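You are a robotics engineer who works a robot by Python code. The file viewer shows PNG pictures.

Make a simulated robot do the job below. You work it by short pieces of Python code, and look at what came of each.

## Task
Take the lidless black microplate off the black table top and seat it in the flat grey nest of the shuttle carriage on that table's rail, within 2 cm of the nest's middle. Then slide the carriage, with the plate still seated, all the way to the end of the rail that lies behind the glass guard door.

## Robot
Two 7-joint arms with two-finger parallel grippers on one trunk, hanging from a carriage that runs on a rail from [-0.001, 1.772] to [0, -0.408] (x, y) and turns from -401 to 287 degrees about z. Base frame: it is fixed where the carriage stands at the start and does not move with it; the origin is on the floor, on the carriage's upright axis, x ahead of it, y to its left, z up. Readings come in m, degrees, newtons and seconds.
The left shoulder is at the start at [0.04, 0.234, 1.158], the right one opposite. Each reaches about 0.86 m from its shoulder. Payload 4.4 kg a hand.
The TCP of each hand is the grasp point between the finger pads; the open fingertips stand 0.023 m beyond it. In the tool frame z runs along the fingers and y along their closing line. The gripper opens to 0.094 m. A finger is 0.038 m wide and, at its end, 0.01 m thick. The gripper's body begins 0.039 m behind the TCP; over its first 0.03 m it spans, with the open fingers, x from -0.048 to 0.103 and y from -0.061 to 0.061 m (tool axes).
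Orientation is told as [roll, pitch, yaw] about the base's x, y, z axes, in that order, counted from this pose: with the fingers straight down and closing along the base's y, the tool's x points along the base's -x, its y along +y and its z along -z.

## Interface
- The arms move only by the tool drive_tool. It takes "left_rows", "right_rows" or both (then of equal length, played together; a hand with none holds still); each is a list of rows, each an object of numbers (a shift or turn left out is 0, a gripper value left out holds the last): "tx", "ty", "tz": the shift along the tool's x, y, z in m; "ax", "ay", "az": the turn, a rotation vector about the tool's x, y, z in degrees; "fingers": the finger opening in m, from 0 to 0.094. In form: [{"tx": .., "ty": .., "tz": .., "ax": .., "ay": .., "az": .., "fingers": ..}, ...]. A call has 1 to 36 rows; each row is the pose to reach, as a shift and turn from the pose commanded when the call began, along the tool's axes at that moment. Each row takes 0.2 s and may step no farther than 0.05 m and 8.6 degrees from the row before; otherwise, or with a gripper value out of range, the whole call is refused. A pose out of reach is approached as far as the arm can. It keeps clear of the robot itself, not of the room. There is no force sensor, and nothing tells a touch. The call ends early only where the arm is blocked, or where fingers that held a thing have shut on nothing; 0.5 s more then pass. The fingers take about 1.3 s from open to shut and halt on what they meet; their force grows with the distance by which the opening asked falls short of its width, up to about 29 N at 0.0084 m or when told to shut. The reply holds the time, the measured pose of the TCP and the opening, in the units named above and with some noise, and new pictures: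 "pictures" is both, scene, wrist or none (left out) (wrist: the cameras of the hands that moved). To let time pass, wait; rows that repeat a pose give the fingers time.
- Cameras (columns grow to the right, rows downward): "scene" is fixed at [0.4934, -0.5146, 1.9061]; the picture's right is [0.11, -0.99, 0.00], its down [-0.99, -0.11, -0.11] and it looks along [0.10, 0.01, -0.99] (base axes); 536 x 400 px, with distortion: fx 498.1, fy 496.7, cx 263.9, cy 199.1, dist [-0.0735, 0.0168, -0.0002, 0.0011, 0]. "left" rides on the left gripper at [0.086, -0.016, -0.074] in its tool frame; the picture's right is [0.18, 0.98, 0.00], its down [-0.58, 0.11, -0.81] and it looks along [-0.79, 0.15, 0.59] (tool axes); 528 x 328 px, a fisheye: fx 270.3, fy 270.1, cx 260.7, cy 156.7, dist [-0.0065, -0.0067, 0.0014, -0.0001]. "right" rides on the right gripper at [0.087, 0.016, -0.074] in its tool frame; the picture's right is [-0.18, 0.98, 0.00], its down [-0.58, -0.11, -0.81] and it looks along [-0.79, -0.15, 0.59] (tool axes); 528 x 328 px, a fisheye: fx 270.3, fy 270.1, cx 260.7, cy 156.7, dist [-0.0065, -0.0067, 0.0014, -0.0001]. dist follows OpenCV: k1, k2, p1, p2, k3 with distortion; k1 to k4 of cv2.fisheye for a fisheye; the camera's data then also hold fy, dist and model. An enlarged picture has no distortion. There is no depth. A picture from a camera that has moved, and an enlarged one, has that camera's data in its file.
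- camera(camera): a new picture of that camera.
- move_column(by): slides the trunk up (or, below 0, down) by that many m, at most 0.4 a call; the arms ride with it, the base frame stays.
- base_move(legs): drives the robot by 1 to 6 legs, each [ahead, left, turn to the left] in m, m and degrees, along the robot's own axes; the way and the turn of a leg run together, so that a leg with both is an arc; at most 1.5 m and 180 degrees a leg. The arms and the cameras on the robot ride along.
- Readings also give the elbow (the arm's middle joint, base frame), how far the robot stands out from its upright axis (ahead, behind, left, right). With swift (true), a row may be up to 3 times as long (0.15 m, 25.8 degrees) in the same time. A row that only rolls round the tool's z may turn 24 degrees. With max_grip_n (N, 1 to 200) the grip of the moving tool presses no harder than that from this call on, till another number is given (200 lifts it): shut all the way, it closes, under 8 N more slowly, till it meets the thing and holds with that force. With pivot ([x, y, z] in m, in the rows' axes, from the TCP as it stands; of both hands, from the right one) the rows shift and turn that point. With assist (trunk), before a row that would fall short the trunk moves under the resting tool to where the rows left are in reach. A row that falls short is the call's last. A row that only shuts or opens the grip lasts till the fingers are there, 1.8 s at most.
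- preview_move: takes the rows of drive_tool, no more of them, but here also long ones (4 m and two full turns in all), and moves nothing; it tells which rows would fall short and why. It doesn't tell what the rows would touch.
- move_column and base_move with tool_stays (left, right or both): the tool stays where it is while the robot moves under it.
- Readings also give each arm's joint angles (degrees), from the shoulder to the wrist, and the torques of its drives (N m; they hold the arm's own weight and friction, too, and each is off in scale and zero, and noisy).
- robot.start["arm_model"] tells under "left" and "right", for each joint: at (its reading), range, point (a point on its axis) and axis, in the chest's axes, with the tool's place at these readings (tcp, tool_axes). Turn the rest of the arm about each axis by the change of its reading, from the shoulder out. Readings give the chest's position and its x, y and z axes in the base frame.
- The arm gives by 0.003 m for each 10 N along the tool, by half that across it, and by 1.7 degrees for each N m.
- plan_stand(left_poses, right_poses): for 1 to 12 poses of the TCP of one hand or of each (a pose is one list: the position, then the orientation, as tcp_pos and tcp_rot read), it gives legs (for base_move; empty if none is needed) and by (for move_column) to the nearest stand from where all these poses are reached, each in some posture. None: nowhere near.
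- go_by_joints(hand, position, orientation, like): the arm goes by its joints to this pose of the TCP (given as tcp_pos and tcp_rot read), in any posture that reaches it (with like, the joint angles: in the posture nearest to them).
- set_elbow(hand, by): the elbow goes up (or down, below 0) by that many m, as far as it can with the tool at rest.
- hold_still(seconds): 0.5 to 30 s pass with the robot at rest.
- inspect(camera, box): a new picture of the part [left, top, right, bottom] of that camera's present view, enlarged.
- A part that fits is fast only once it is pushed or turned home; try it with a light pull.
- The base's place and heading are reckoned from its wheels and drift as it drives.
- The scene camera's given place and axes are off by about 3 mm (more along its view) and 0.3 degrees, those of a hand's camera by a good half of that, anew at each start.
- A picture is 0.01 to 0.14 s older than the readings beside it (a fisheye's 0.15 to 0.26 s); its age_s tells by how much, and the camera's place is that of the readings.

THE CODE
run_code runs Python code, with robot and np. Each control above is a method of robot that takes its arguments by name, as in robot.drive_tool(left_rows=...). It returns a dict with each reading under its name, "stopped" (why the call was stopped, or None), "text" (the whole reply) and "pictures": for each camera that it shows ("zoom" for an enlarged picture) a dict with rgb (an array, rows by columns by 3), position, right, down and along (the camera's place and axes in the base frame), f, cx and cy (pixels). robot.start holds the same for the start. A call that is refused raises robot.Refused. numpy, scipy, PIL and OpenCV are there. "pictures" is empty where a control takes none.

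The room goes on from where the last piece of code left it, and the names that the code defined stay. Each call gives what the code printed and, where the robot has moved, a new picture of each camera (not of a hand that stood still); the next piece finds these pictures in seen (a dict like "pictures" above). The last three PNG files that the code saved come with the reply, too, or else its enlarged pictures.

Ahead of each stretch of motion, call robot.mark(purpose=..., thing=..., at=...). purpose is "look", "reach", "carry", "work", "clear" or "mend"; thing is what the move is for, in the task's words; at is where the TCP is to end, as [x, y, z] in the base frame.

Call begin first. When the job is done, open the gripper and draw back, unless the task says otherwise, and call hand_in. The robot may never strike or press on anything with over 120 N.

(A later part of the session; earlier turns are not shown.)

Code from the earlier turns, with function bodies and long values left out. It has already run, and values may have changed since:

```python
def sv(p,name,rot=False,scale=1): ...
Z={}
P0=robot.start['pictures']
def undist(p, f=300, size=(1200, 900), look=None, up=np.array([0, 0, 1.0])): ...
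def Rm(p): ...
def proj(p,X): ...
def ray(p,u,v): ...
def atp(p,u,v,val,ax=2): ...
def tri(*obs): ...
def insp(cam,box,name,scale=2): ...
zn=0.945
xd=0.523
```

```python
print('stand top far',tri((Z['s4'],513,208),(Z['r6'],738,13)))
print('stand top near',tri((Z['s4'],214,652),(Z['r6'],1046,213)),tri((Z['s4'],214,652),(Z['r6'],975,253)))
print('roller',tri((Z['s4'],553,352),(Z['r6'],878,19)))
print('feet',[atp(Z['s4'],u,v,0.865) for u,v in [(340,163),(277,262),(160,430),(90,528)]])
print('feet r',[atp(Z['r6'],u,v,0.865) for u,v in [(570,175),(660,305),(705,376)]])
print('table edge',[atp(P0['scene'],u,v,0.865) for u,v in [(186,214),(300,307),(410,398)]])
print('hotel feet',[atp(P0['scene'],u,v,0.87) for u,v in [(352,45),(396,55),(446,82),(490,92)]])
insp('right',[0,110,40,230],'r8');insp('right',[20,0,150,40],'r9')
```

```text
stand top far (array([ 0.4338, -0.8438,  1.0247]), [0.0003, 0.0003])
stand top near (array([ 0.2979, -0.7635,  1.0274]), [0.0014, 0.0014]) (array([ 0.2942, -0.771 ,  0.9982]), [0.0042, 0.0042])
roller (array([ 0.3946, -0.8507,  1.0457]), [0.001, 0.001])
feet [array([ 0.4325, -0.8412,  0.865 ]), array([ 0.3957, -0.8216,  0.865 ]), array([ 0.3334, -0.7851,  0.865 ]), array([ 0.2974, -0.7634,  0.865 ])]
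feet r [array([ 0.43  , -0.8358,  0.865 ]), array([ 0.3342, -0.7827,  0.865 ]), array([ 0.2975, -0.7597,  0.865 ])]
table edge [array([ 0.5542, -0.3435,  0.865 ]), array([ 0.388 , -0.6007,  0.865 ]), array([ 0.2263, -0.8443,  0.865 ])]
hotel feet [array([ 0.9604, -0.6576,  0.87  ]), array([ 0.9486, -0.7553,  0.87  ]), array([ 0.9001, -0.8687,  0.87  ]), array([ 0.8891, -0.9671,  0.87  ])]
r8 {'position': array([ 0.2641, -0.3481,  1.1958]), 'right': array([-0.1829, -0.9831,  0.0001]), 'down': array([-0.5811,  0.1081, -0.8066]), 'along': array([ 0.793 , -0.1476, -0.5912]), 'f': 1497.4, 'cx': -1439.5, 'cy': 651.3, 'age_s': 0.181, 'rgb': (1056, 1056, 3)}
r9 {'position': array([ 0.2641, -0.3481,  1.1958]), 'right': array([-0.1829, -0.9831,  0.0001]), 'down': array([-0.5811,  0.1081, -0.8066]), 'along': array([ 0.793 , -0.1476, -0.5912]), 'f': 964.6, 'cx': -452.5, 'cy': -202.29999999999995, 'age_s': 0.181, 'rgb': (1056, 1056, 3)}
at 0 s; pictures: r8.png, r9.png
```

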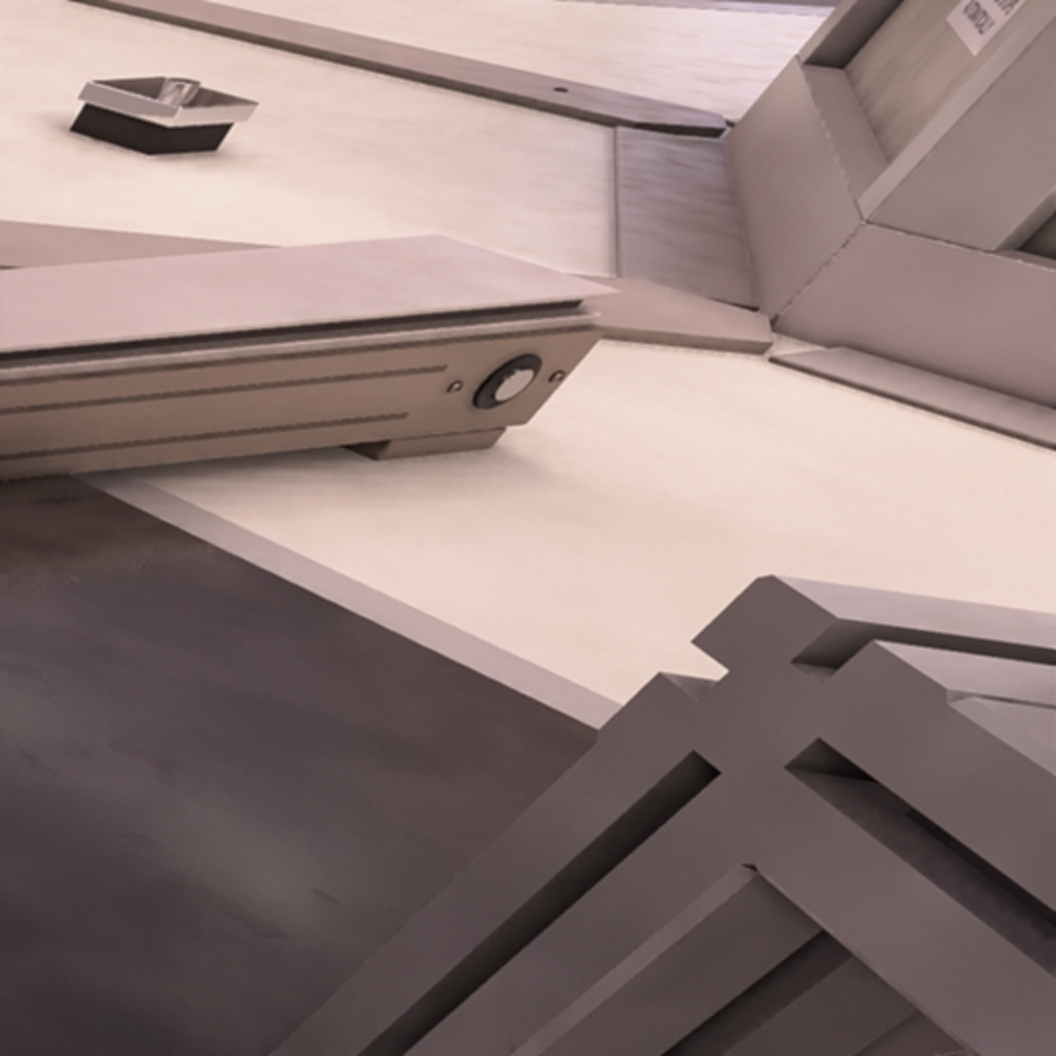

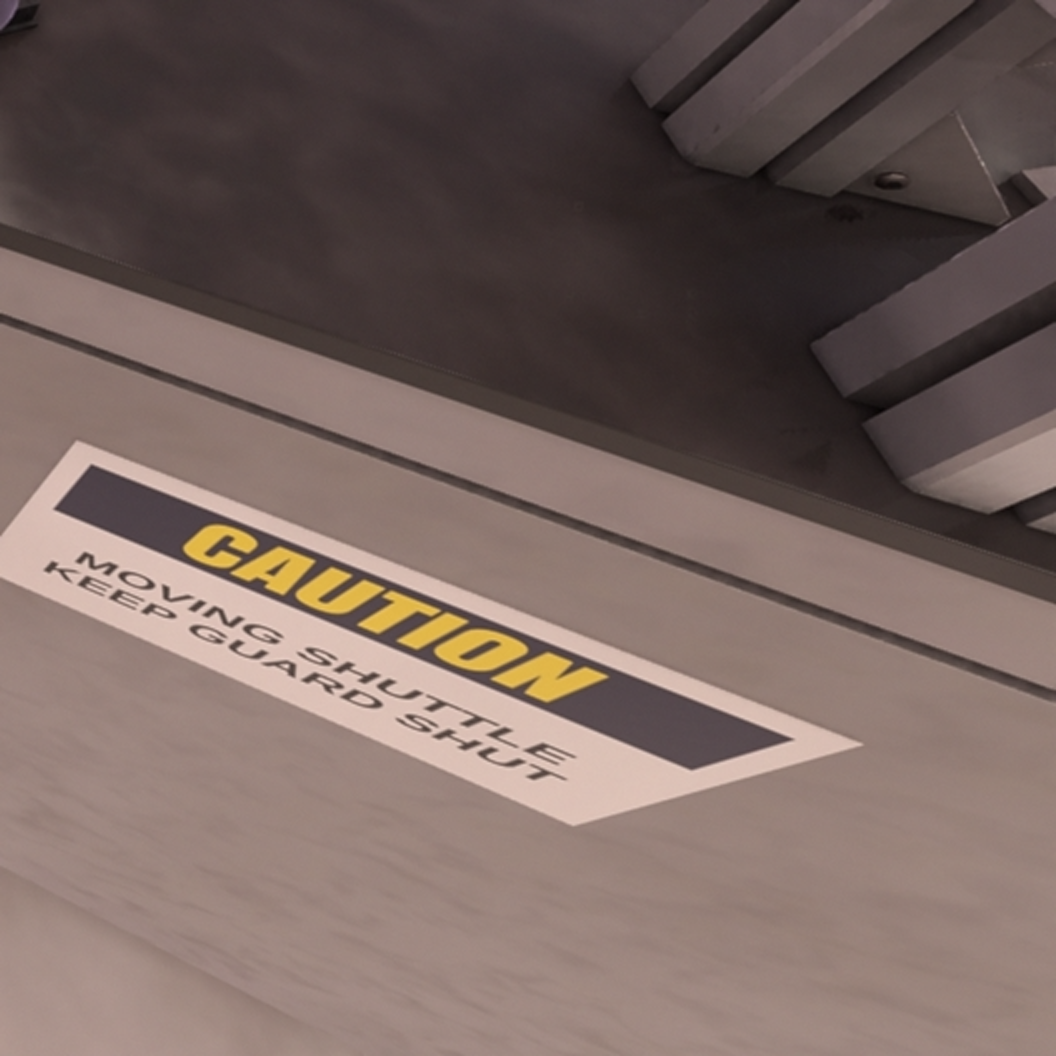

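```python
from scipy.spatial.transform import Rotation as Ro
from scipy.optimize import least_squares
AM=robot.start['arm_model']
R0=np.diag([-1.,1,-1])
def rpy2R(r): return Ro.from_euler('xyz',r,degrees=True).as_matrix()@R0
def R2rpy(R): return Ro.from_matrix(R@R0).as_euler('xyz',degrees=True)
def rod(a,t):
    K=np.array([[0,-a[2],a[1]],[a[2],0,-a[0]],[-a[1],a[0],0]]);return np.eye(3)+np.sin(t)*K+(1-np.cos(t))*K@K
MM={h:dict(at=np.array(AM[h]['at']),rng=np.array(AM[h]['range']),pt=np.array(AM[h]['point']),ax=np.array(AM[h]['axis'])/np.linalg.norm(AM[h]['axis'],axis=1)[:,None],tcp=np.array(AM[h]['tcp']),R=np.array(AM[h]['tool_axes']).T) for h in AM}
def fk(h,q,b):
    m=MM[h];R=rod([0,0,1],np.radians(b[1]));t=np.array([0,b[0],b[2]]);pts=[]
    for i in range(7):
        pts.append(R@m['pt'][i]+t)
        Ri=rod(m['ax'][i],np.radians(q[i]-m['at'][i]))
        t=t+R@(m['pt'][i]-Ri@m['pt'][i]);R=R@Ri
    return R@m['tcp']+t,R@m['R'],np.array(pts)
def box(x0,x1,y0,y1,z0,z1): return (np.array([(x0+x1)/2,(y0+y1)/2,(z0+z1)/2]),np.array([x1-x0,y1-y0,z1-z0])/2,np.eye(3))
def rbox(p,ang,lx,ly,z0,z1):
    R=rod([0,0,1],np.radians(ang));c=np.array([p[0],p[1],(z0+z1)/2])+R@np.array([lx/2,ly/2,0]);return (c,np.abs([lx,ly,z1-z0])/2,R)
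OB=dict(door=box(.513,.556,-.296,.34,.87,2.1),gpost=box(.556,.598,-.341,-.29,.86,2.1),mpost=box(.635,.681,-.327,-.28,.86,1.23),
 mpost2=box(.635,.681,.165,.21,.86,1.23),gpost2=box(.556,.598,.29,.345,.86,2.1),mach=box(.635,1.3,-.327,.21,1.227,2),tray=box(.66,1.1,-.505,-.32,1.34,1.46),
 table=box(.555,1.5,-1.5,.37,0,.865),table2=rbox((.5542,-.3435),-123.2,1.2,.7,0,.865),rail=box(.715,.80,-1.33,.33,.86,.934),
 stand=rbox((.298,-.763),-30.6,.158,-.5,.86,1.027),dev=rbox((.285,-.785),-30.6,.158,-.45,1.02,1.5),hotel=box(.89,1.2,-1.1,-.66,.86,1.7),inner=box(.87,1.3,-.327,.21,.86,1.23))
def spheres(h,q,b):
    p,R,P=fk(h,q,b);S=[];r=[]
    for t in np.linspace(0,1,7): S.append(P[1]+(P[3]-P[1])*t);r.append(.068+.009*(t==1))
    for t in np.linspace(0,1,9): S.append(P[4]+(P[5]-P[4])*t);r.append(.057)
    S.append(P[6]);r.append(.05)
    for l,rr in [((0,.035,-.07),.035),((0,-.035,-.07),.035),((.085,0,-.085),.03),((0,0,-.02),.02)]: S.append(p+R@l);r.append(rr)
    return np.array(S),np.array(r),p,R,P
def dists(S,r):
    out={}
    for n,(c,hs,R) in OB.items():
        d=np.abs((S-c)@R)-hs
        out[n]=np.linalg.norm(np.maximum(d,0),axis=1)+np.minimum(d.max(1),0)-r
    return out
def clear(h,q,b,k=3):
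    S,r,*_=spheres(h,q,b);D=dists(S,r)
    return sorted([(round(float(v.min()),3),n,int(v.argmin())) for n,v in D.items()])[:k]
def ik(h,p,R,b,q0,w=1e-3,cl=None):
    m=MM[h]
    def f(q):
        S,r,pp,RR,P=spheres(h,q,b)
        e=[(pp-p)*100,Ro.from_matrix(RR@R.T).as_rotvec()*20,(q-q0)*w]
        if cl: e.append(np.concatenate([np.minimum(v-cl,0) for v in dists(S,r).values()])*3)
        return np.concatenate(e)
    lo,hi=m['rng'].T
    s=least_squares(f,np.clip(q0,lo+.01,hi-.01),bounds=(lo,hi))
    return s.x,np.linalg.norm(s.fun[:6])/100
qR0=MM['right']['at'];qL0=MM['left']['at'];b0=(0,0,1.158)
print(clear('right',qR0,b0),clear('left',qL0,b0))
# farthest push through the tunnel
def far(h,seed,cl=0.02):
    m=MM[h];rs=np.random.RandomState(seed)
    lo=np.r_[m['rng'][:,0]+3,-.405,-180,.87];hi=np.r_[m['rng'][:,1]-3,0,180,1.6]
    x0=np.clip(np.r_[np.array([80,60,-60,50,0,0,0])+rs.randn(7)*[20,20,40,15,70,40,60],-.38,50 if h=='right' else -110,1.1],lo+.001,hi-.001)
    def f(x):
        S,r,p,R,P=spheres(h,x[:7],x[7:]);tip=p+R[:,2]*.023
        return np.r_[(tip[1]-.4),max(abs(tip[0]-.76)-.04,0)*30,(tip[2]-.942)*30,np.concatenate([np.minimum(v[:-1]-cl,0) for v in dists(S,r).values()])*30]
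    s=least_squares(f,x0,bounds=(lo,hi),x_scale=np.r_[[50]*7,.3,50,.3],max_nfev=80)
    p,R,P=fk(h,s.x[:7],s.x[7:]);print(h,s.x.round(2),'tip',p+R[:,2]*.023,'z',R[:,2],'elb',P[3],'wr',P[5],clear(h,s.x[:7],s.x[7:]))
for s in range(4): far('right',s)
```

```text
[(0.119, 'door', 15), (0.15, 'gpost', 15), (0.154, 'dev', 6)] [(0.013, 'door', 7), (0.085, 'gpost2', 6), (0.135, 'mach', 7)]
right [ 77.43  85.46 -76.58  76.81 138.36 -49.08 121.72  -0.4   67.19   1.03] tip [ 0.7673 -0.1267  0.9427] z [-0.1437  0.8637 -0.4831] elb [ 0.5967 -0.5474  1.0289] wr [ 0.7938 -0.2865  1.032 ] [(0.009, 'rail', 20), (0.019, 'inner', 15), (0.019, 'mpost', 12)]
right [ 76.83  62.58 -72.92  66.43 132.53 -52.85 120.71  -0.39  52.16   1.06] tip [ 0.7674 -0.1381  0.9426] z [-0.1421  0.8635 -0.4839] elb [ 0.5814 -0.5463  1.0222] wr [ 0.7936 -0.2979  1.0321] [(0.009, 'rail', 20), (0.019, 'inner', 15), (0.019, 'mpost', 12)]
right [ 65.37  69.39 -92.06  81.86 -15.98  22.49 -95.25  -0.4   43.3    1.24] tip [ 0.7343 -0.3027  0.9428] z [ 0.1172  0.8758 -0.4683] elb [ 0.5289 -0.6926  1.1748] wr [ 0.7127 -0.4648  1.0293] [(0.009, 'rail', 20), (0.019, 'mpost', 18), (0.064, 'gpost', 18)]
right [ 56.46  41.25 -42.17  46.54 113.24 -78.62  88.44  -0.22  30.39   1.21] tip [ 0.7647 -0.2019  0.9427] z [-0.1821  0.8255 -0.5342] elb [ 0.4934 -0.4706  1.0637] wr [ 0.7983 -0.3547  1.0415] [(0.012, 'rail', 20), (0.019, 'mpost', 12), (0.02, 'inner', 15)]
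at 0 s; pictures: none, as the robot has not moved
```

```python
from scipy.spatial.transform import Slerp
ST=dict(robot.start)
def upd(r,show=True):
    ST.update({k:v for k,v in r.items() if k!='pictures'})
    if show: print(r['text'])
    return r
def pose(h): return np.array(ST[h+'_tcp_pos']),rpy2R(ST[h+'_tcp_rot'])
def base(): return (ST['chest position'][1],np.degrees(np.arctan2(ST['chest axes'][0][1],ST['chest axes'][0][0])),ST['chest position'][2])
def qn(h): return np.array(ST[h+'_joint angles'])
def ease(n,a=0.3):
    t=(np.arange(n)+.5)/n;v=np.minimum(1,np.minimum(t,1-t)/a);return np.minimum(np.cumsum(v)/v.sum(),1)
def path(p0,Ra,p1,Rb,n,ctrl=None,a=.3):
    s=ease(n,a);sl=Slerp([0,1],Ro.from_matrix([Ra,Rb]));out=[]
    for t in s:
        C=[np.array(c,float) for c in [p0]+(ctrl or [])+[p1]]
        while len(C)>1: C=[C[i]*(1-t)+C[i+1]*t for i in range(len(C)-1)]
        out.append((C[0],sl(t).as_matrix()))
    return out
def rows(h,ps,fing=None,ref=None):
    p0,Ra=ref or pose(h);out=[]
    for i,(p,R) in enumerate(ps):
        t=Ra.T@(p-p0);a=Ro.from_matrix(Ra.T@R).as_rotvec(degrees=True)
        d=dict(zip(['tx','ty','tz','ax','ay','az'],[float(x) for x in np.r_[t,a]]))
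        if fing is not None: d['fingers']=float(fing[i] if np.ndim(fing) else fing)
        out.append(d)
    return out
def sim(h,ps,b=None,q=None,every=3,cl=None):
    b=b or base();q=qn(h) if q is None else q
    for i,(p,R) in enumerate(ps):
        q,e=ik(h,p,R,b,q,cl=cl)
        if i%every==0 or i==len(ps)-1: print(i,q.round(),round(e,4),fk(h,q,b)[2][3],clear(h,q,b))
    return q
pr=path(*pose('right'),[0.561,-0.5627,0.935],rpy2R([0,0,5.4]),12,ctrl=[[0.53,-0.535,1.08]])
pl=path(*pose('left'),[0.38,-0.03,1.15],rpy2R([0,-30,-10]),12)
q1=sim('right',pr);q2=sim('left',pl);print(pl[-1][1][:,2])
print(robot.preview_move(left_rows=rows('left',pl),right_rows=rows('right',pr))['text'])
```

```text
0 [  69.   74.  -43.  128.  103. -115.   54.] 0.0 [ 0.1626 -0.5893  1.1366] [(0.115, 'door', 15), (0.144, 'gpost', 15), (0.154, 'dev', 6)]
3 [  67.   73.  -46.  109.   91. -113.   33.] 0.0 [ 0.1696 -0.586   1.1261] [(0.102, 'gpost', 15), (0.103, 'door', 17), (0.153, 'dev', 6)]
6 [  66.   67.  -50.   86.   79. -106.   11.] 0.0 [ 0.2041 -0.5688  1.1061] [(0.116, 'gpost', 17), (0.15, 'tray', 15), (0.153, 'stand', 6)]
9 [ 63.  61. -53.  70.  73. -97.  -1.] 0.0 [ 0.2311 -0.5494  1.0824] [(0.089, 'table', 20), (0.089, 'table2', 20), (0.144, 'rail', 20)]
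11 [ 62.  60. -54.  67.  73. -95.  -3.] 0.0 [ 0.2352 -0.5453  1.0762] [(0.07, 'table', 20), (0.07, 'table2', 20), (0.132, 'rail', 18)]
0 [  94.    1.  -65.   91.   94. -115.   91.] 0.0 [0.4134 0.2151 1.1957] [(0.013, 'door', 7), (0.084, 'gpost2', 6), (0.135, 'mach', 7)]
3 [  94.    4.  -66.  100.   90. -113.   92.] 0.0 [0.414  0.2336 1.1945] [(0.022, 'door', 6), (0.076, 'gpost2', 6), (0.145, 'mpost2', 6)]
6 [  94.    8.  -67.  112.   83. -112.   94.] 0.0 [0.4133 0.2567 1.1945] [(0.023, 'door', 6), (0.07, 'gpost2', 6), (0.15, 'mpost2', 6)]
9 [  94.   11.  -69.  122.   77. -111.   96.] 0.0 [0.4117 0.2738 1.1959] [(0.024, 'door', 6), (0.068, 'gpost2', 6), (0.155, 'mpost2', 6)]
11 [  94.   11.  -69.  124.   75. -111.   96.] 0.0 [0.4114 0.2769 1.1963] [(0.025, 'door', 6), (0.068, 'gpost2', 6), (0.156, 'mpost2', 6)]
[ 0.4924 -0.0868 -0.866 ]
every row is in reach
at 0 s; pictures: scene
```

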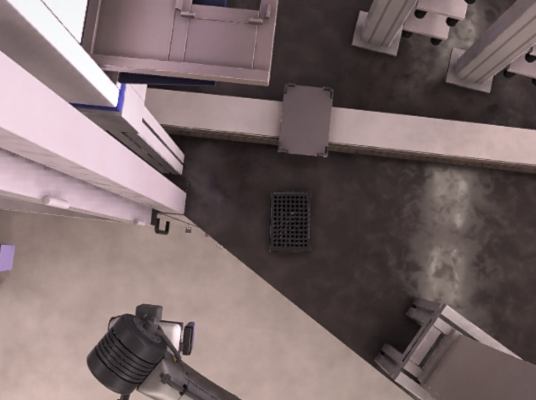

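```python
robot.mark(purpose='reach',thing='black microplate',at=[0.561,-0.5627,0.892])
r=upd(robot.drive_tool(left_rows=rows('left',pl),right_rows=rows('right',pr,0.094)))
insp('right',[100,0,430,220],'a1');insp('left',[280,40,480,200],'a2')
```

```text
time_s: 2.9
left_tcp_pos: [0.3809, -0.03, 1.1516]
left_tcp_rot: [-0.3, -29.8, -9.8]
left_width: 0.094
left_joint angles: [106.9, 14.3, -80.5, 124.2, 81.8, -97.1, 99.3]
left_joint torques: [16.22, -1.26, 7.49, -1.93, -0.41, -0.23, 0.13]
left_elbow: [0.3914, 0.2974, 1.274]
right_tcp_pos: [0.5614, -0.5626, 0.9363]
right_tcp_rot: [-0.2, 0.0, 5.3]
right_width: 0.094
right_joint angles: [63.2, 60.2, -55.4, 67.4, 73.6, -94.7, -2.7]
right_joint torques: [17.33, 9.85, 7.88, 2.71, -0.05, -0.01, 0.12]
right_elbow: [0.2341, -0.5488, 1.081]
left joints allow a turn about the tool's z of: [270.0, -70.0]
right joints allow a turn about the tool's z of: [190.0, -170.0]
trunk travel left (down, up): [-0.295, 0.475]
robot x, y, heading: [-0.0033, 0.0022, -0.2]
stands out: [0.61, 0.094, 0.368, 0.632]
chest position: [-0.0004, -0.0004, 1.1579]
chest axes: [[1.0, 0.0, 0.0001], [0.0, 1.0, 0.0], [-0.0001, 0.0, 1.0]]
a1 {'position': array([ 0.4732, -0.5541,  1.0097]), 'right': array([-0.0923, -0.9957,  0.0045]), 'down': array([-0.5877,  0.0509, -0.8074]), 'along': array([ 0.8037, -0.0771, -0.5899]), 'f': 641.2, 'cx': 546.1, 'cy': 362.9, 'age_s': 0.176, 'rgb': (1056, 1056, 3)}
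a2 {'position': array([ 0.2667, -0.0273,  1.1743]), 'right': array([-0.012 , -0.9953,  0.0957]), 'down': array([-0.1199, -0.0936, -0.9884]), 'along': array([ 0.9927, -0.0234, -0.1183]), 'f': 953.6, 'cx': 1123.7, 'cy': 329.1, 'age_s': 0.2, 'rgb': (1056, 1056, 3)}
at 3 s; pictures: scene, right, left, a1.png, a2.png
```

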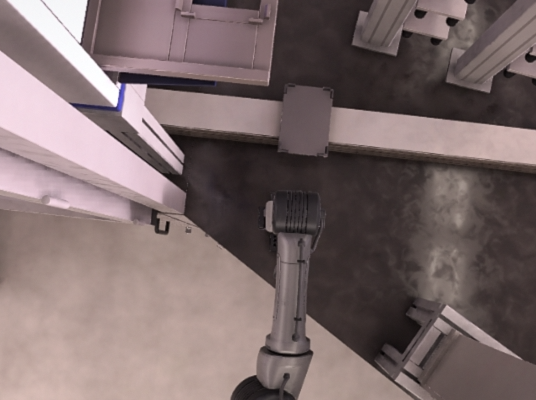

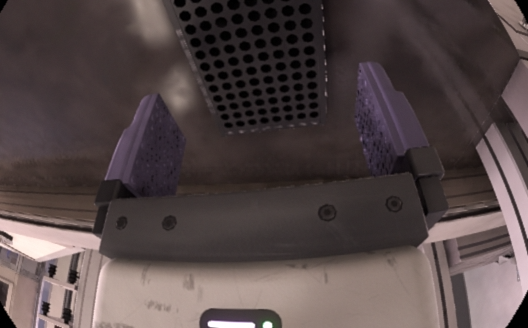

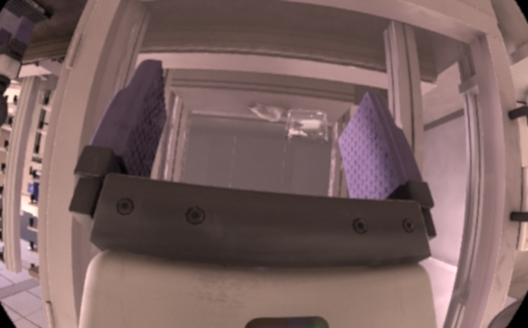

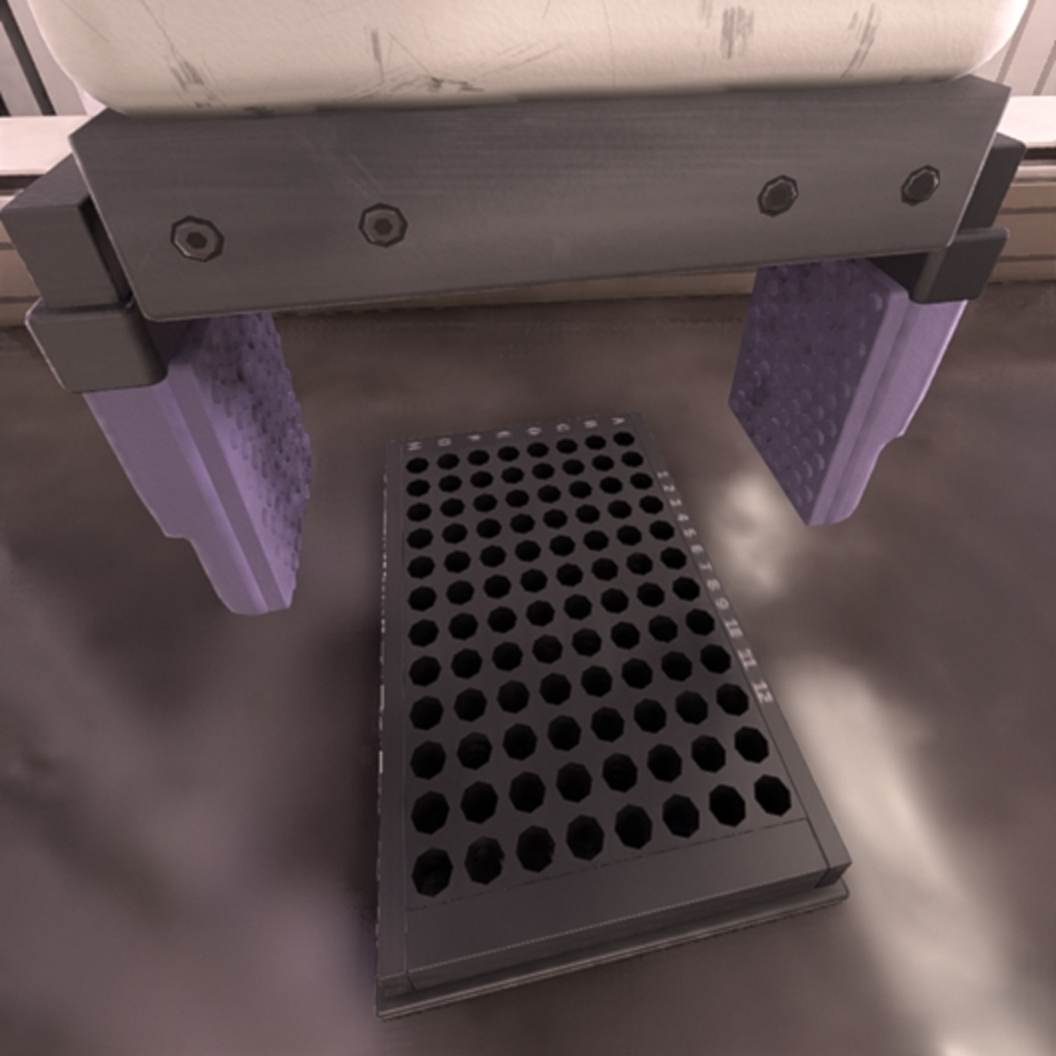

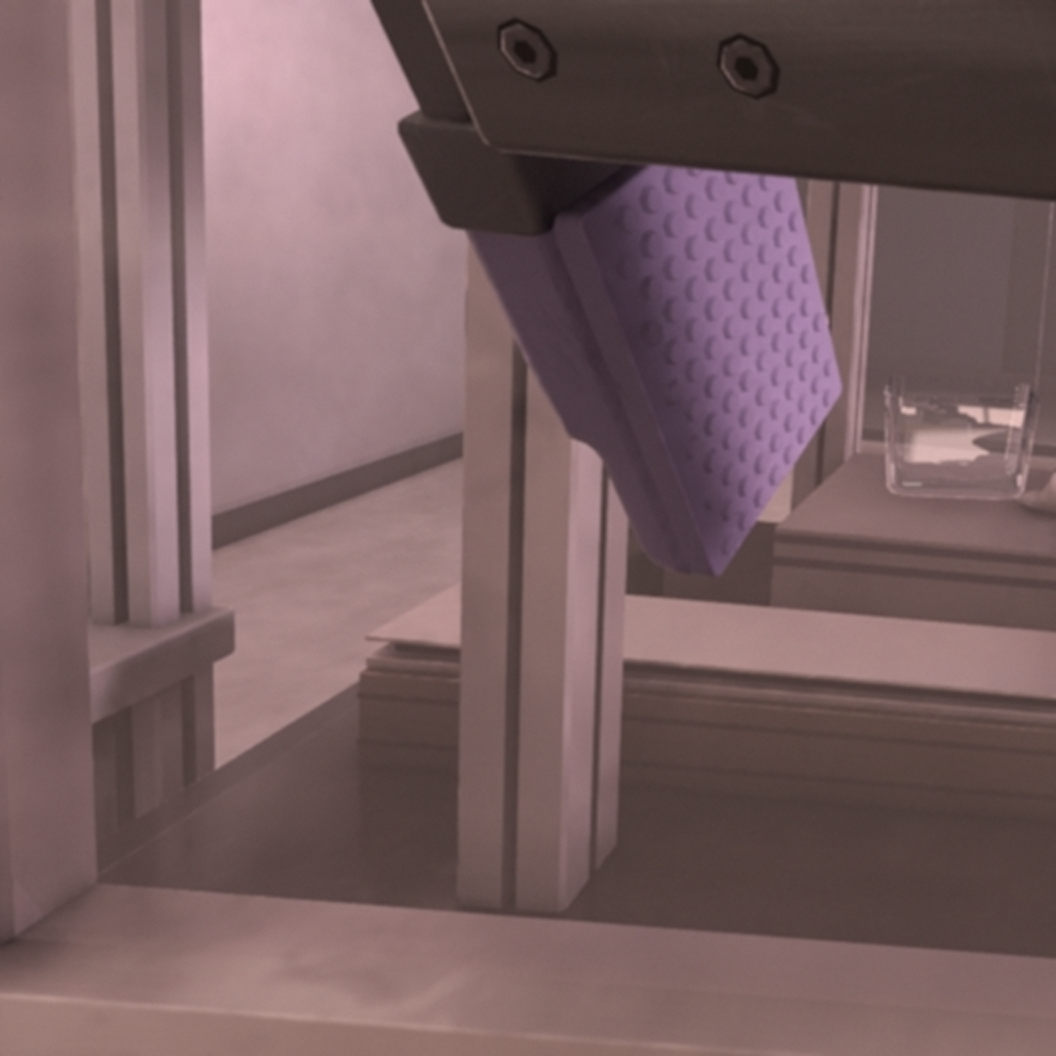

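```python
A=Z['a1']
W={'H1':(416,466),'A1':(623,439),'H12':(432,872),'A12':(772,795)}
print(tri((A,*W['H1']),(Z['plate'],199,79),(Z['r2'],240,286)),tri((A,*W['H12']),(Z['plate'],197.5,302),(Z['r2'],502,647)))
for z in (0.877,0.879,0.881):
    X={k:atp(A,*v,z) for k,v in W.items()}
    print(z,np.mean(list(X.values()),0),[round(np.linalg.norm(X[a]-X[b]),4) for a,b in [('H1','A1'),('H12','A12'),('H1','H12'),('A1','A12')]],np.degrees(np.arctan2(*(X['H1']+X['A1']-X['H12']-X['A12'])[[1,0]])))
print('top corners',[atp(A,u,v,.879) for u,v in [(388,439),(639,412),(382,978),(851,862)]])
print('bottom',[atp(A,u,v,.8646) for u,v in [(379,1019),(846,897)]])
p,R=pose('right')
for uv in [(291,604),(313,470),(808,524),(730,403)]:
    X=atp(A,*uv,p[2]-.023);print('tip',R.T@(X-p))
print('rail end',atp(Z['a2'],366,637,.722,0),atp(Z['a2'],358,745,.865),atp(Z['a2'],215,770,.865))
print('rail edge',atp(A,10,175,.722,0),atp(A,1040,146,.722,0),atp(A,10,118,.794,0))
print('inner',tri((Z['a2'],776,527),(Z['r3'],528,250),(Z['l2'],323,316)))
UL=undist(seen['left'],f=350);sv(UL,'ul.png');insp('right',[420,20,528,328],'a3');insp('left',[440,0,528,328],'a4')
```

```text
(array([ 0.6088, -0.5279,  0.8763]), [0.0016, 0.0021, 0.0008]) (array([ 0.5103, -0.5373,  0.8773]), [0.0019, 0.002, 0.0001])
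0.877 [ 0.5622 -0.5649  0.877 ] [np.float64(0.0617), np.float64(0.0615), np.float64(0.0964), np.float64(0.0965)] 5.535887039538332
0.879 [ 0.5609 -0.5648  0.879 ] [np.float64(0.0608), np.float64(0.0606), np.float64(0.095), np.float64(0.095)] 5.535887039538344
0.881 [ 0.5595 -0.5646  0.881 ] [np.float64(0.0598), np.float64(0.0597), np.float64(0.0935), np.float64(0.0936)] 5.5358870395383635
top corners [array([ 0.6172, -0.5209,  0.879 ]), array([ 0.6228, -0.5978,  0.879 ]), array([ 0.4984, -0.5324,  0.879 ]), array([ 0.5057, -0.609 ,  0.879 ])]
bottom [array([ 0.4964, -0.5301,  0.8646]), array([ 0.5044, -0.6117,  0.8646])]
tip [0.0173 0.0468 0.0228]
tip [-0.0142  0.0464  0.0228]
tip [ 0.0173 -0.0474  0.0232]
tip [-0.0192 -0.0476  0.0232]
rail end [0.722  0.3211 0.9317] [0.7359 0.3357 0.865 ] [0.707  0.3819 0.865 ]
rail edge [ 0.722  -0.3792  0.9253] [ 0.722  -0.7842  0.926 ] [ 0.794  -0.3405  0.9269]
inner (array([0.8565, 0.1673, 0.9559]), [0.001, 0.0011, 0.0004])
a3 {'position': array([ 0.4732, -0.5541,  1.0097]), 'right': array([-0.0923, -0.9957,  0.0045]), 'down': array([-0.5877,  0.0509, -0.8074]), 'along': array([ 0.8037, -0.0771, -0.5899]), 'f': 246.2, 'cx': 526.9, 'cy': 526.9, 'age_s': 0.176, 'rgb': (1056, 1056, 3)}
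a4 {'position': array([ 0.2667, -0.0273,  1.1743]), 'right': array([-0.012 , -0.9953,  0.0957]), 'down': array([-0.1199, -0.0936, -0.9884]), 'along': array([ 0.9927, -0.0234, -0.1183]), 'f': 246.2, 'cx': 526.9, 'cy': 526.9, 'age_s': 0.2, 'rgb': (1056, 1056, 3)}
at 3 s; pictures: ul.png, a3.png, a4.png
```

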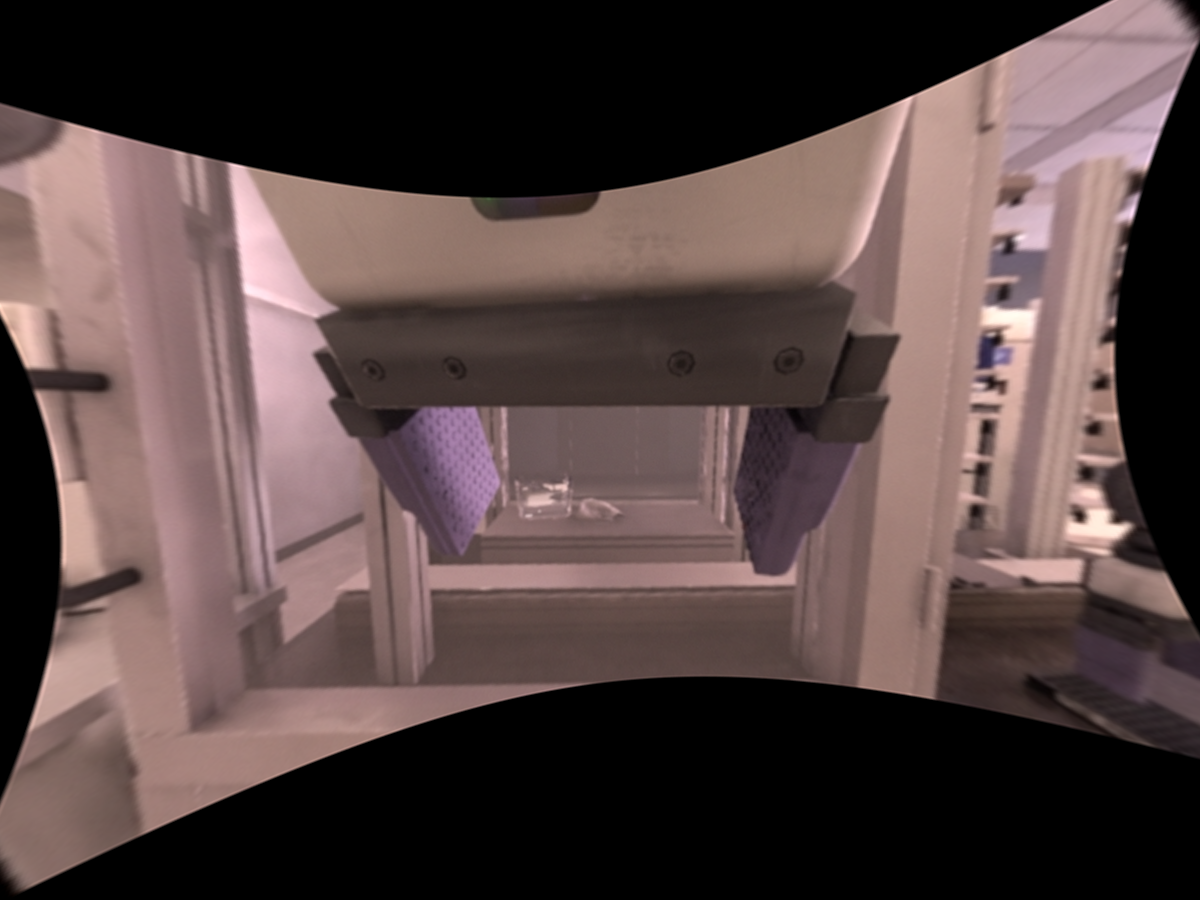

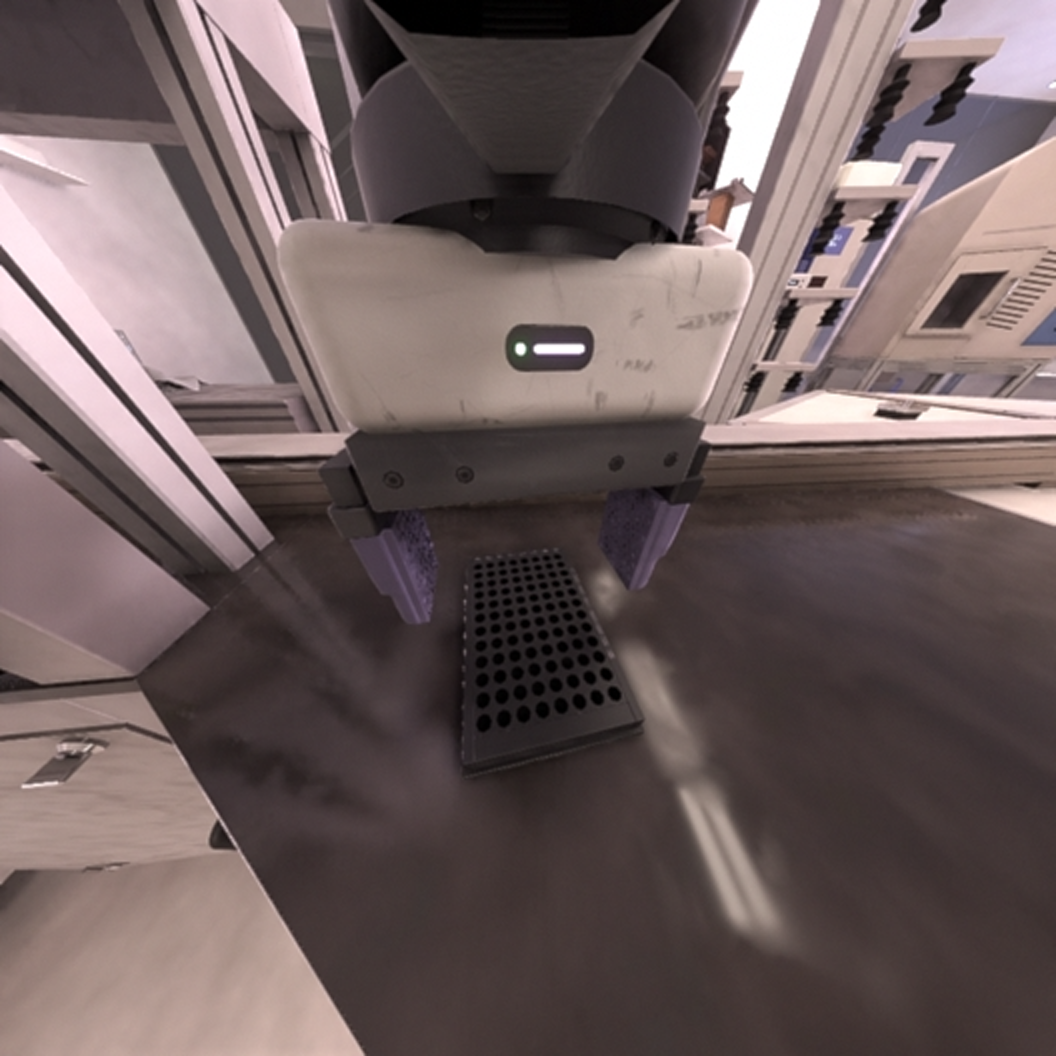

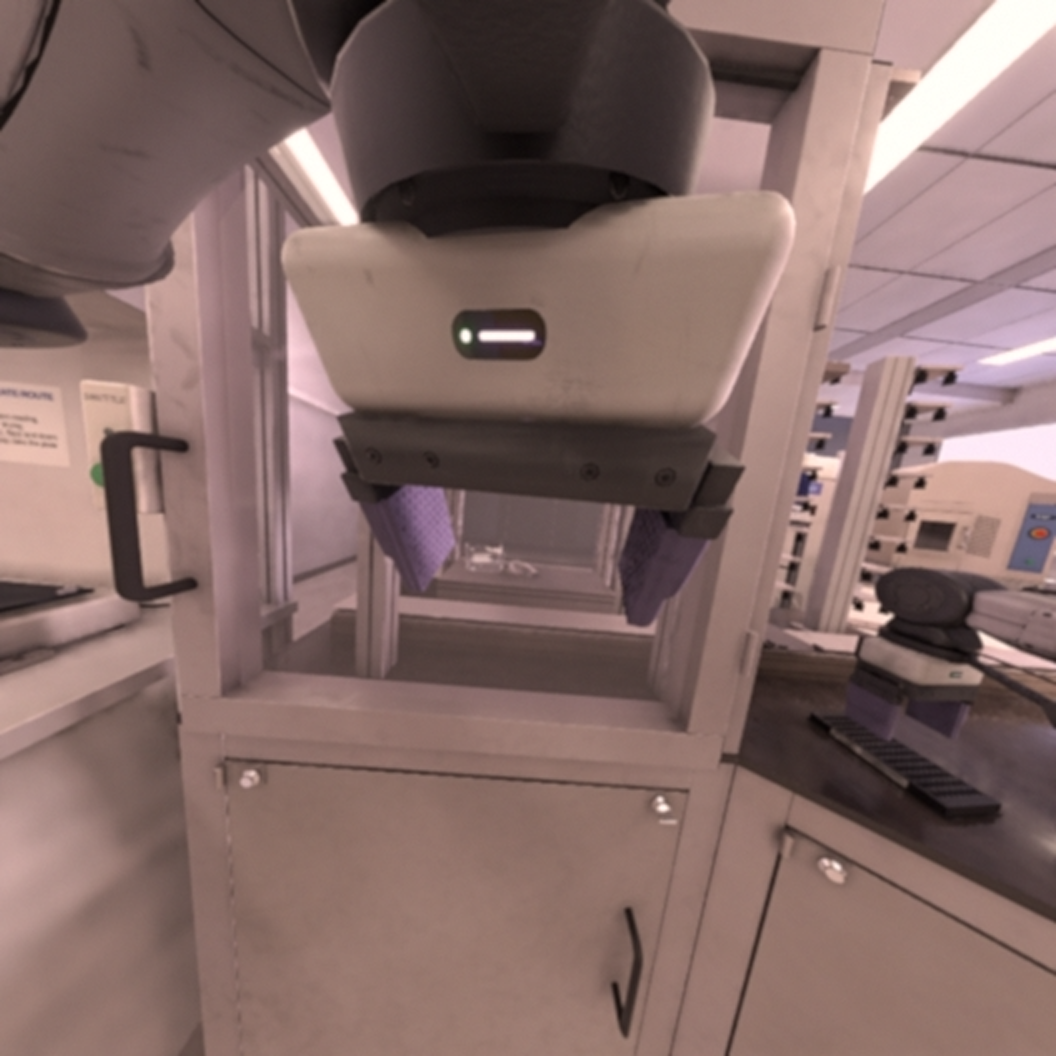

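```python
for uv in [(0,380),(70,465),(120,450)]:
    d=ray(Z['a4'],*uv);print(proj(seen['left'],seen['left']['position']+d))
insp('left',[500,100,528,260],'a5');insp('left',[515,40,528,320],'a6')
```

```text
[[554.407  238.5289]]
[[545.8305 195.2954]]
[[531.8551 207.904 ]]
a5 {'position': array([ 0.2667, -0.0273,  1.1743]), 'right': array([-0.012 , -0.9953,  0.0957]), 'down': array([-0.1199, -0.0936, -0.9884]), 'along': array([ 0.9927, -0.0234, -0.1183]), 'f': 1046.2, 'cx': 2083.7, 'cy': 698.1, 'age_s': 0.2, 'rgb': (1056, 1056, 3)}
a6 {'position': array([ 0.2667, -0.0273,  1.1743]), 'right': array([-0.012 , -0.9953,  0.0957]), 'down': array([-0.1199, -0.0936, -0.9884]), 'along': array([ 0.9927, -0.0234, -0.1183]), 'f': 361.2, 'cx': 773.5, 'cy': 773.5, 'age_s': 0.2, 'rgb': (1056, 1056, 3)}
at 3 s; pictures: a5.png, a6.png
```

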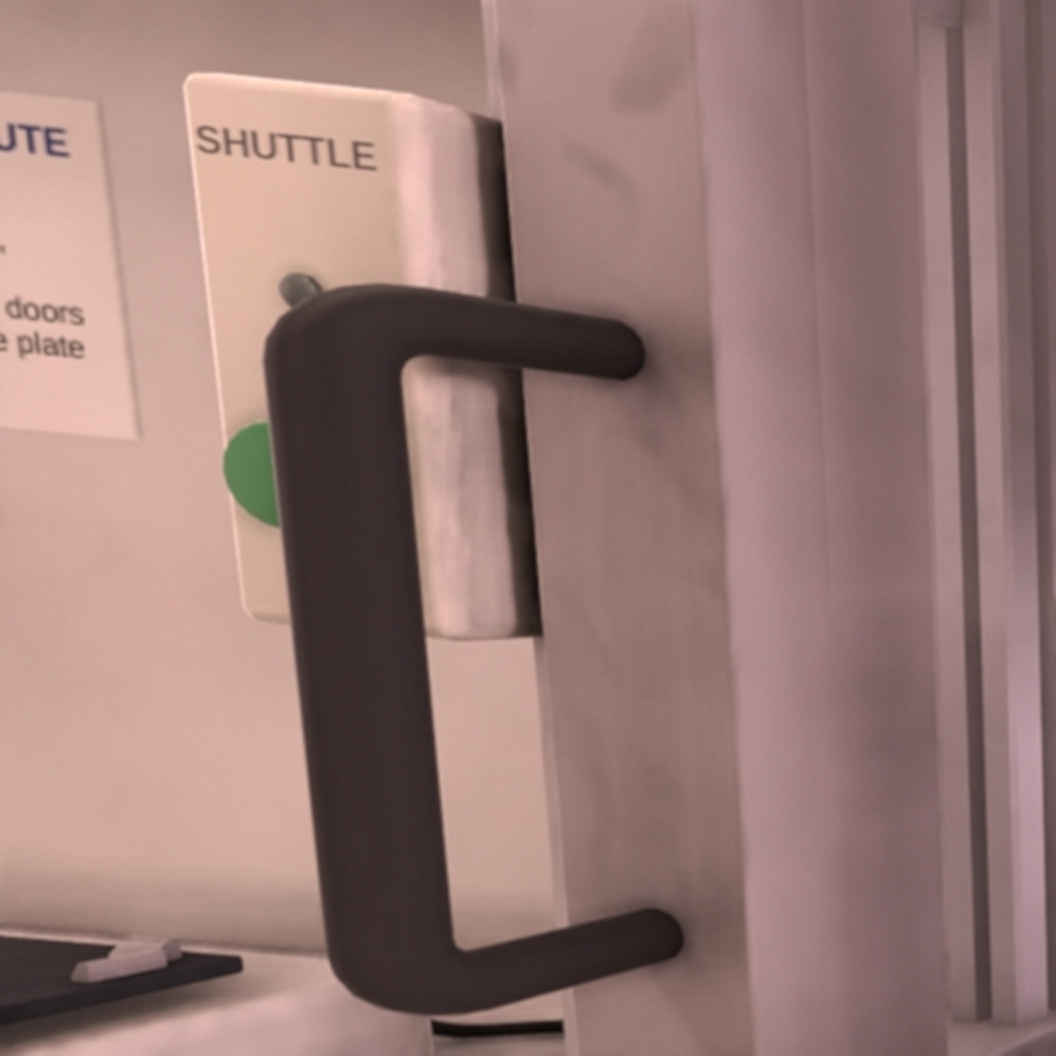

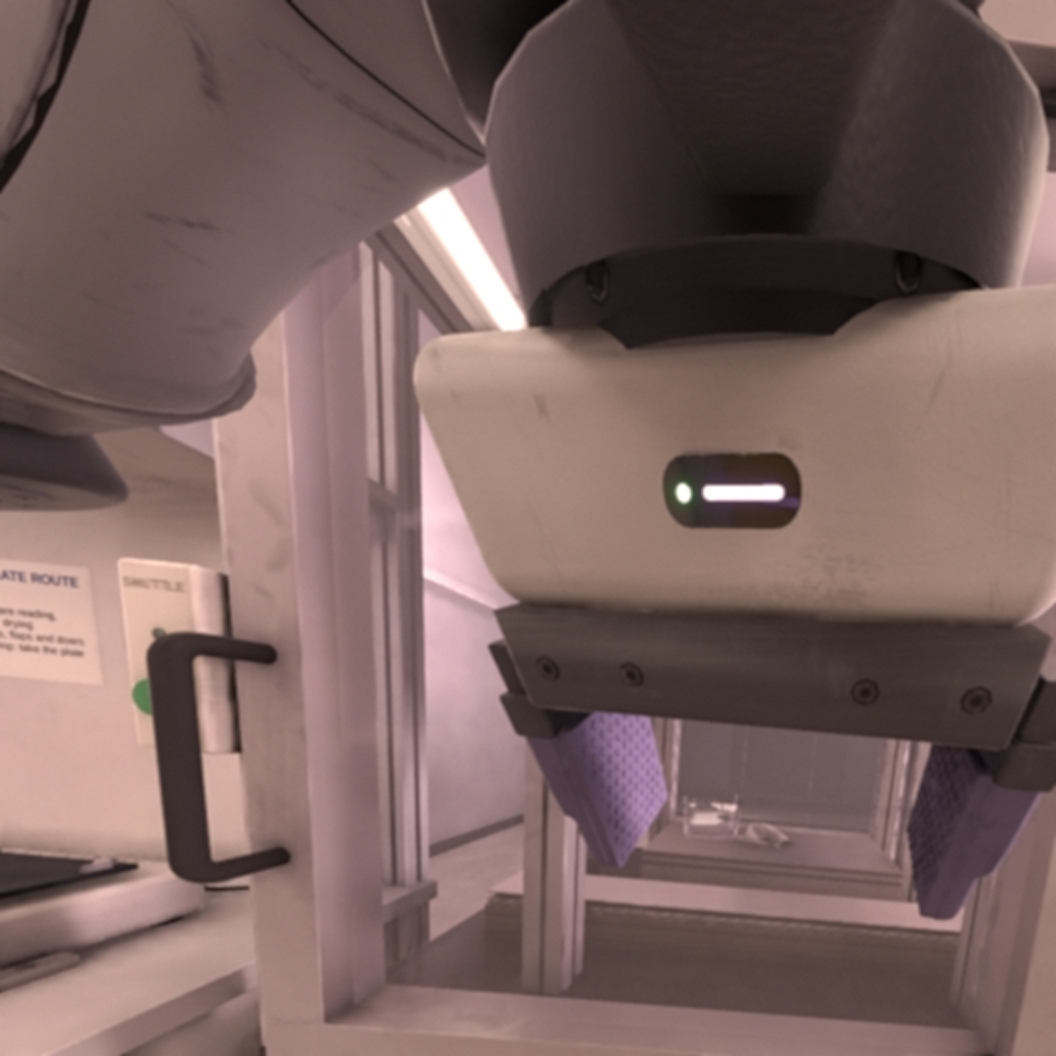

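```python
g=np.array([0.5635,-0.5648,0.887]);Rg=rpy2R([0,0,5.5])
robot.mark(purpose='reach',thing='black microplate',at=g.tolist())
ps=path(*pose('right'),g,Rg,5,ctrl=[g+[0,0,.035]],a=.4)
r=upd(robot.drive_tool(right_rows=rows('right',ps+[ps[-1]],[.094]*5+[0]),max_grip_n=18))
insp('right',[60,0,460,220],'b1');insp('left',[0,20,50,120],'b2')
```

```text
time_s: 5.2
left_tcp_pos: [0.3808, -0.0301, 1.1515]
left_tcp_rot: [-0.3, -29.8, -9.9]
left_width: 0.094
left_joint angles: [106.9, 14.3, -80.5, 124.2, 81.8, -97.1, 99.3]
left_joint torques: [16.52, -0.41, 7.35, -1.7, -0.47, -0.18, 0.2]
left_elbow: [0.3914, 0.2974, 1.274]
right_tcp_pos: [0.5623, -0.5643, 0.8882]
right_tcp_rot: [0.3, -0.1, 5.8]
right_width: 0.0847
right_joint angles: [59.0, 58.4, -55.6, 63.9, 73.1, -89.5, -5.0]
right_joint torques: [17.55, 10.73, 7.6, 2.73, 0.02, 0.0, 0.06]
right_elbow: [0.2363, -0.539, 1.0613]
right joints allow a turn about the tool's z of: [180.0, -160.0]
trunk travel left (down, up): [-0.295, 0.475]
robot x, y, heading: [-0.0033, 0.0022, -0.2]
stands out: [0.611, 0.094, 0.368, 0.63]
chest position: [-0.0005, -0.0004, 1.1578]
chest axes: [[1.0, 0.0, 0.0], [0.0, 1.0, 0.0], [0.0, 0.0, 1.0]]
b1 {'position': array([ 0.4745, -0.5565,  0.9614]), 'right': array([-0.0842, -0.9964, -0.0067]), 'down': array([-0.5877,  0.055 , -0.8071]), 'along': array([ 0.8047, -0.064 , -0.5903]), 'f': 479.6, 'cx': 523.7, 'cy': 391.29999999999995, 'age_s': 0.181, 'rgb': (1056, 1056, 3)}
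b2 {'position': array([ 0.2666, -0.0275,  1.1743]), 'right': array([-0.0122, -0.9954,  0.0954]), 'down': array([-0.1207, -0.0933, -0.9883]), 'along': array([ 0.9926, -0.0236, -0.119 ]), 'f': 1388.0, 'cx': -1399.5, 'cy': -238.9000000000001, 'age_s': 0.206, 'rgb': (1056, 1056, 3)}
at 5 s; pictures: scene, right, b1.png, b2.png
```

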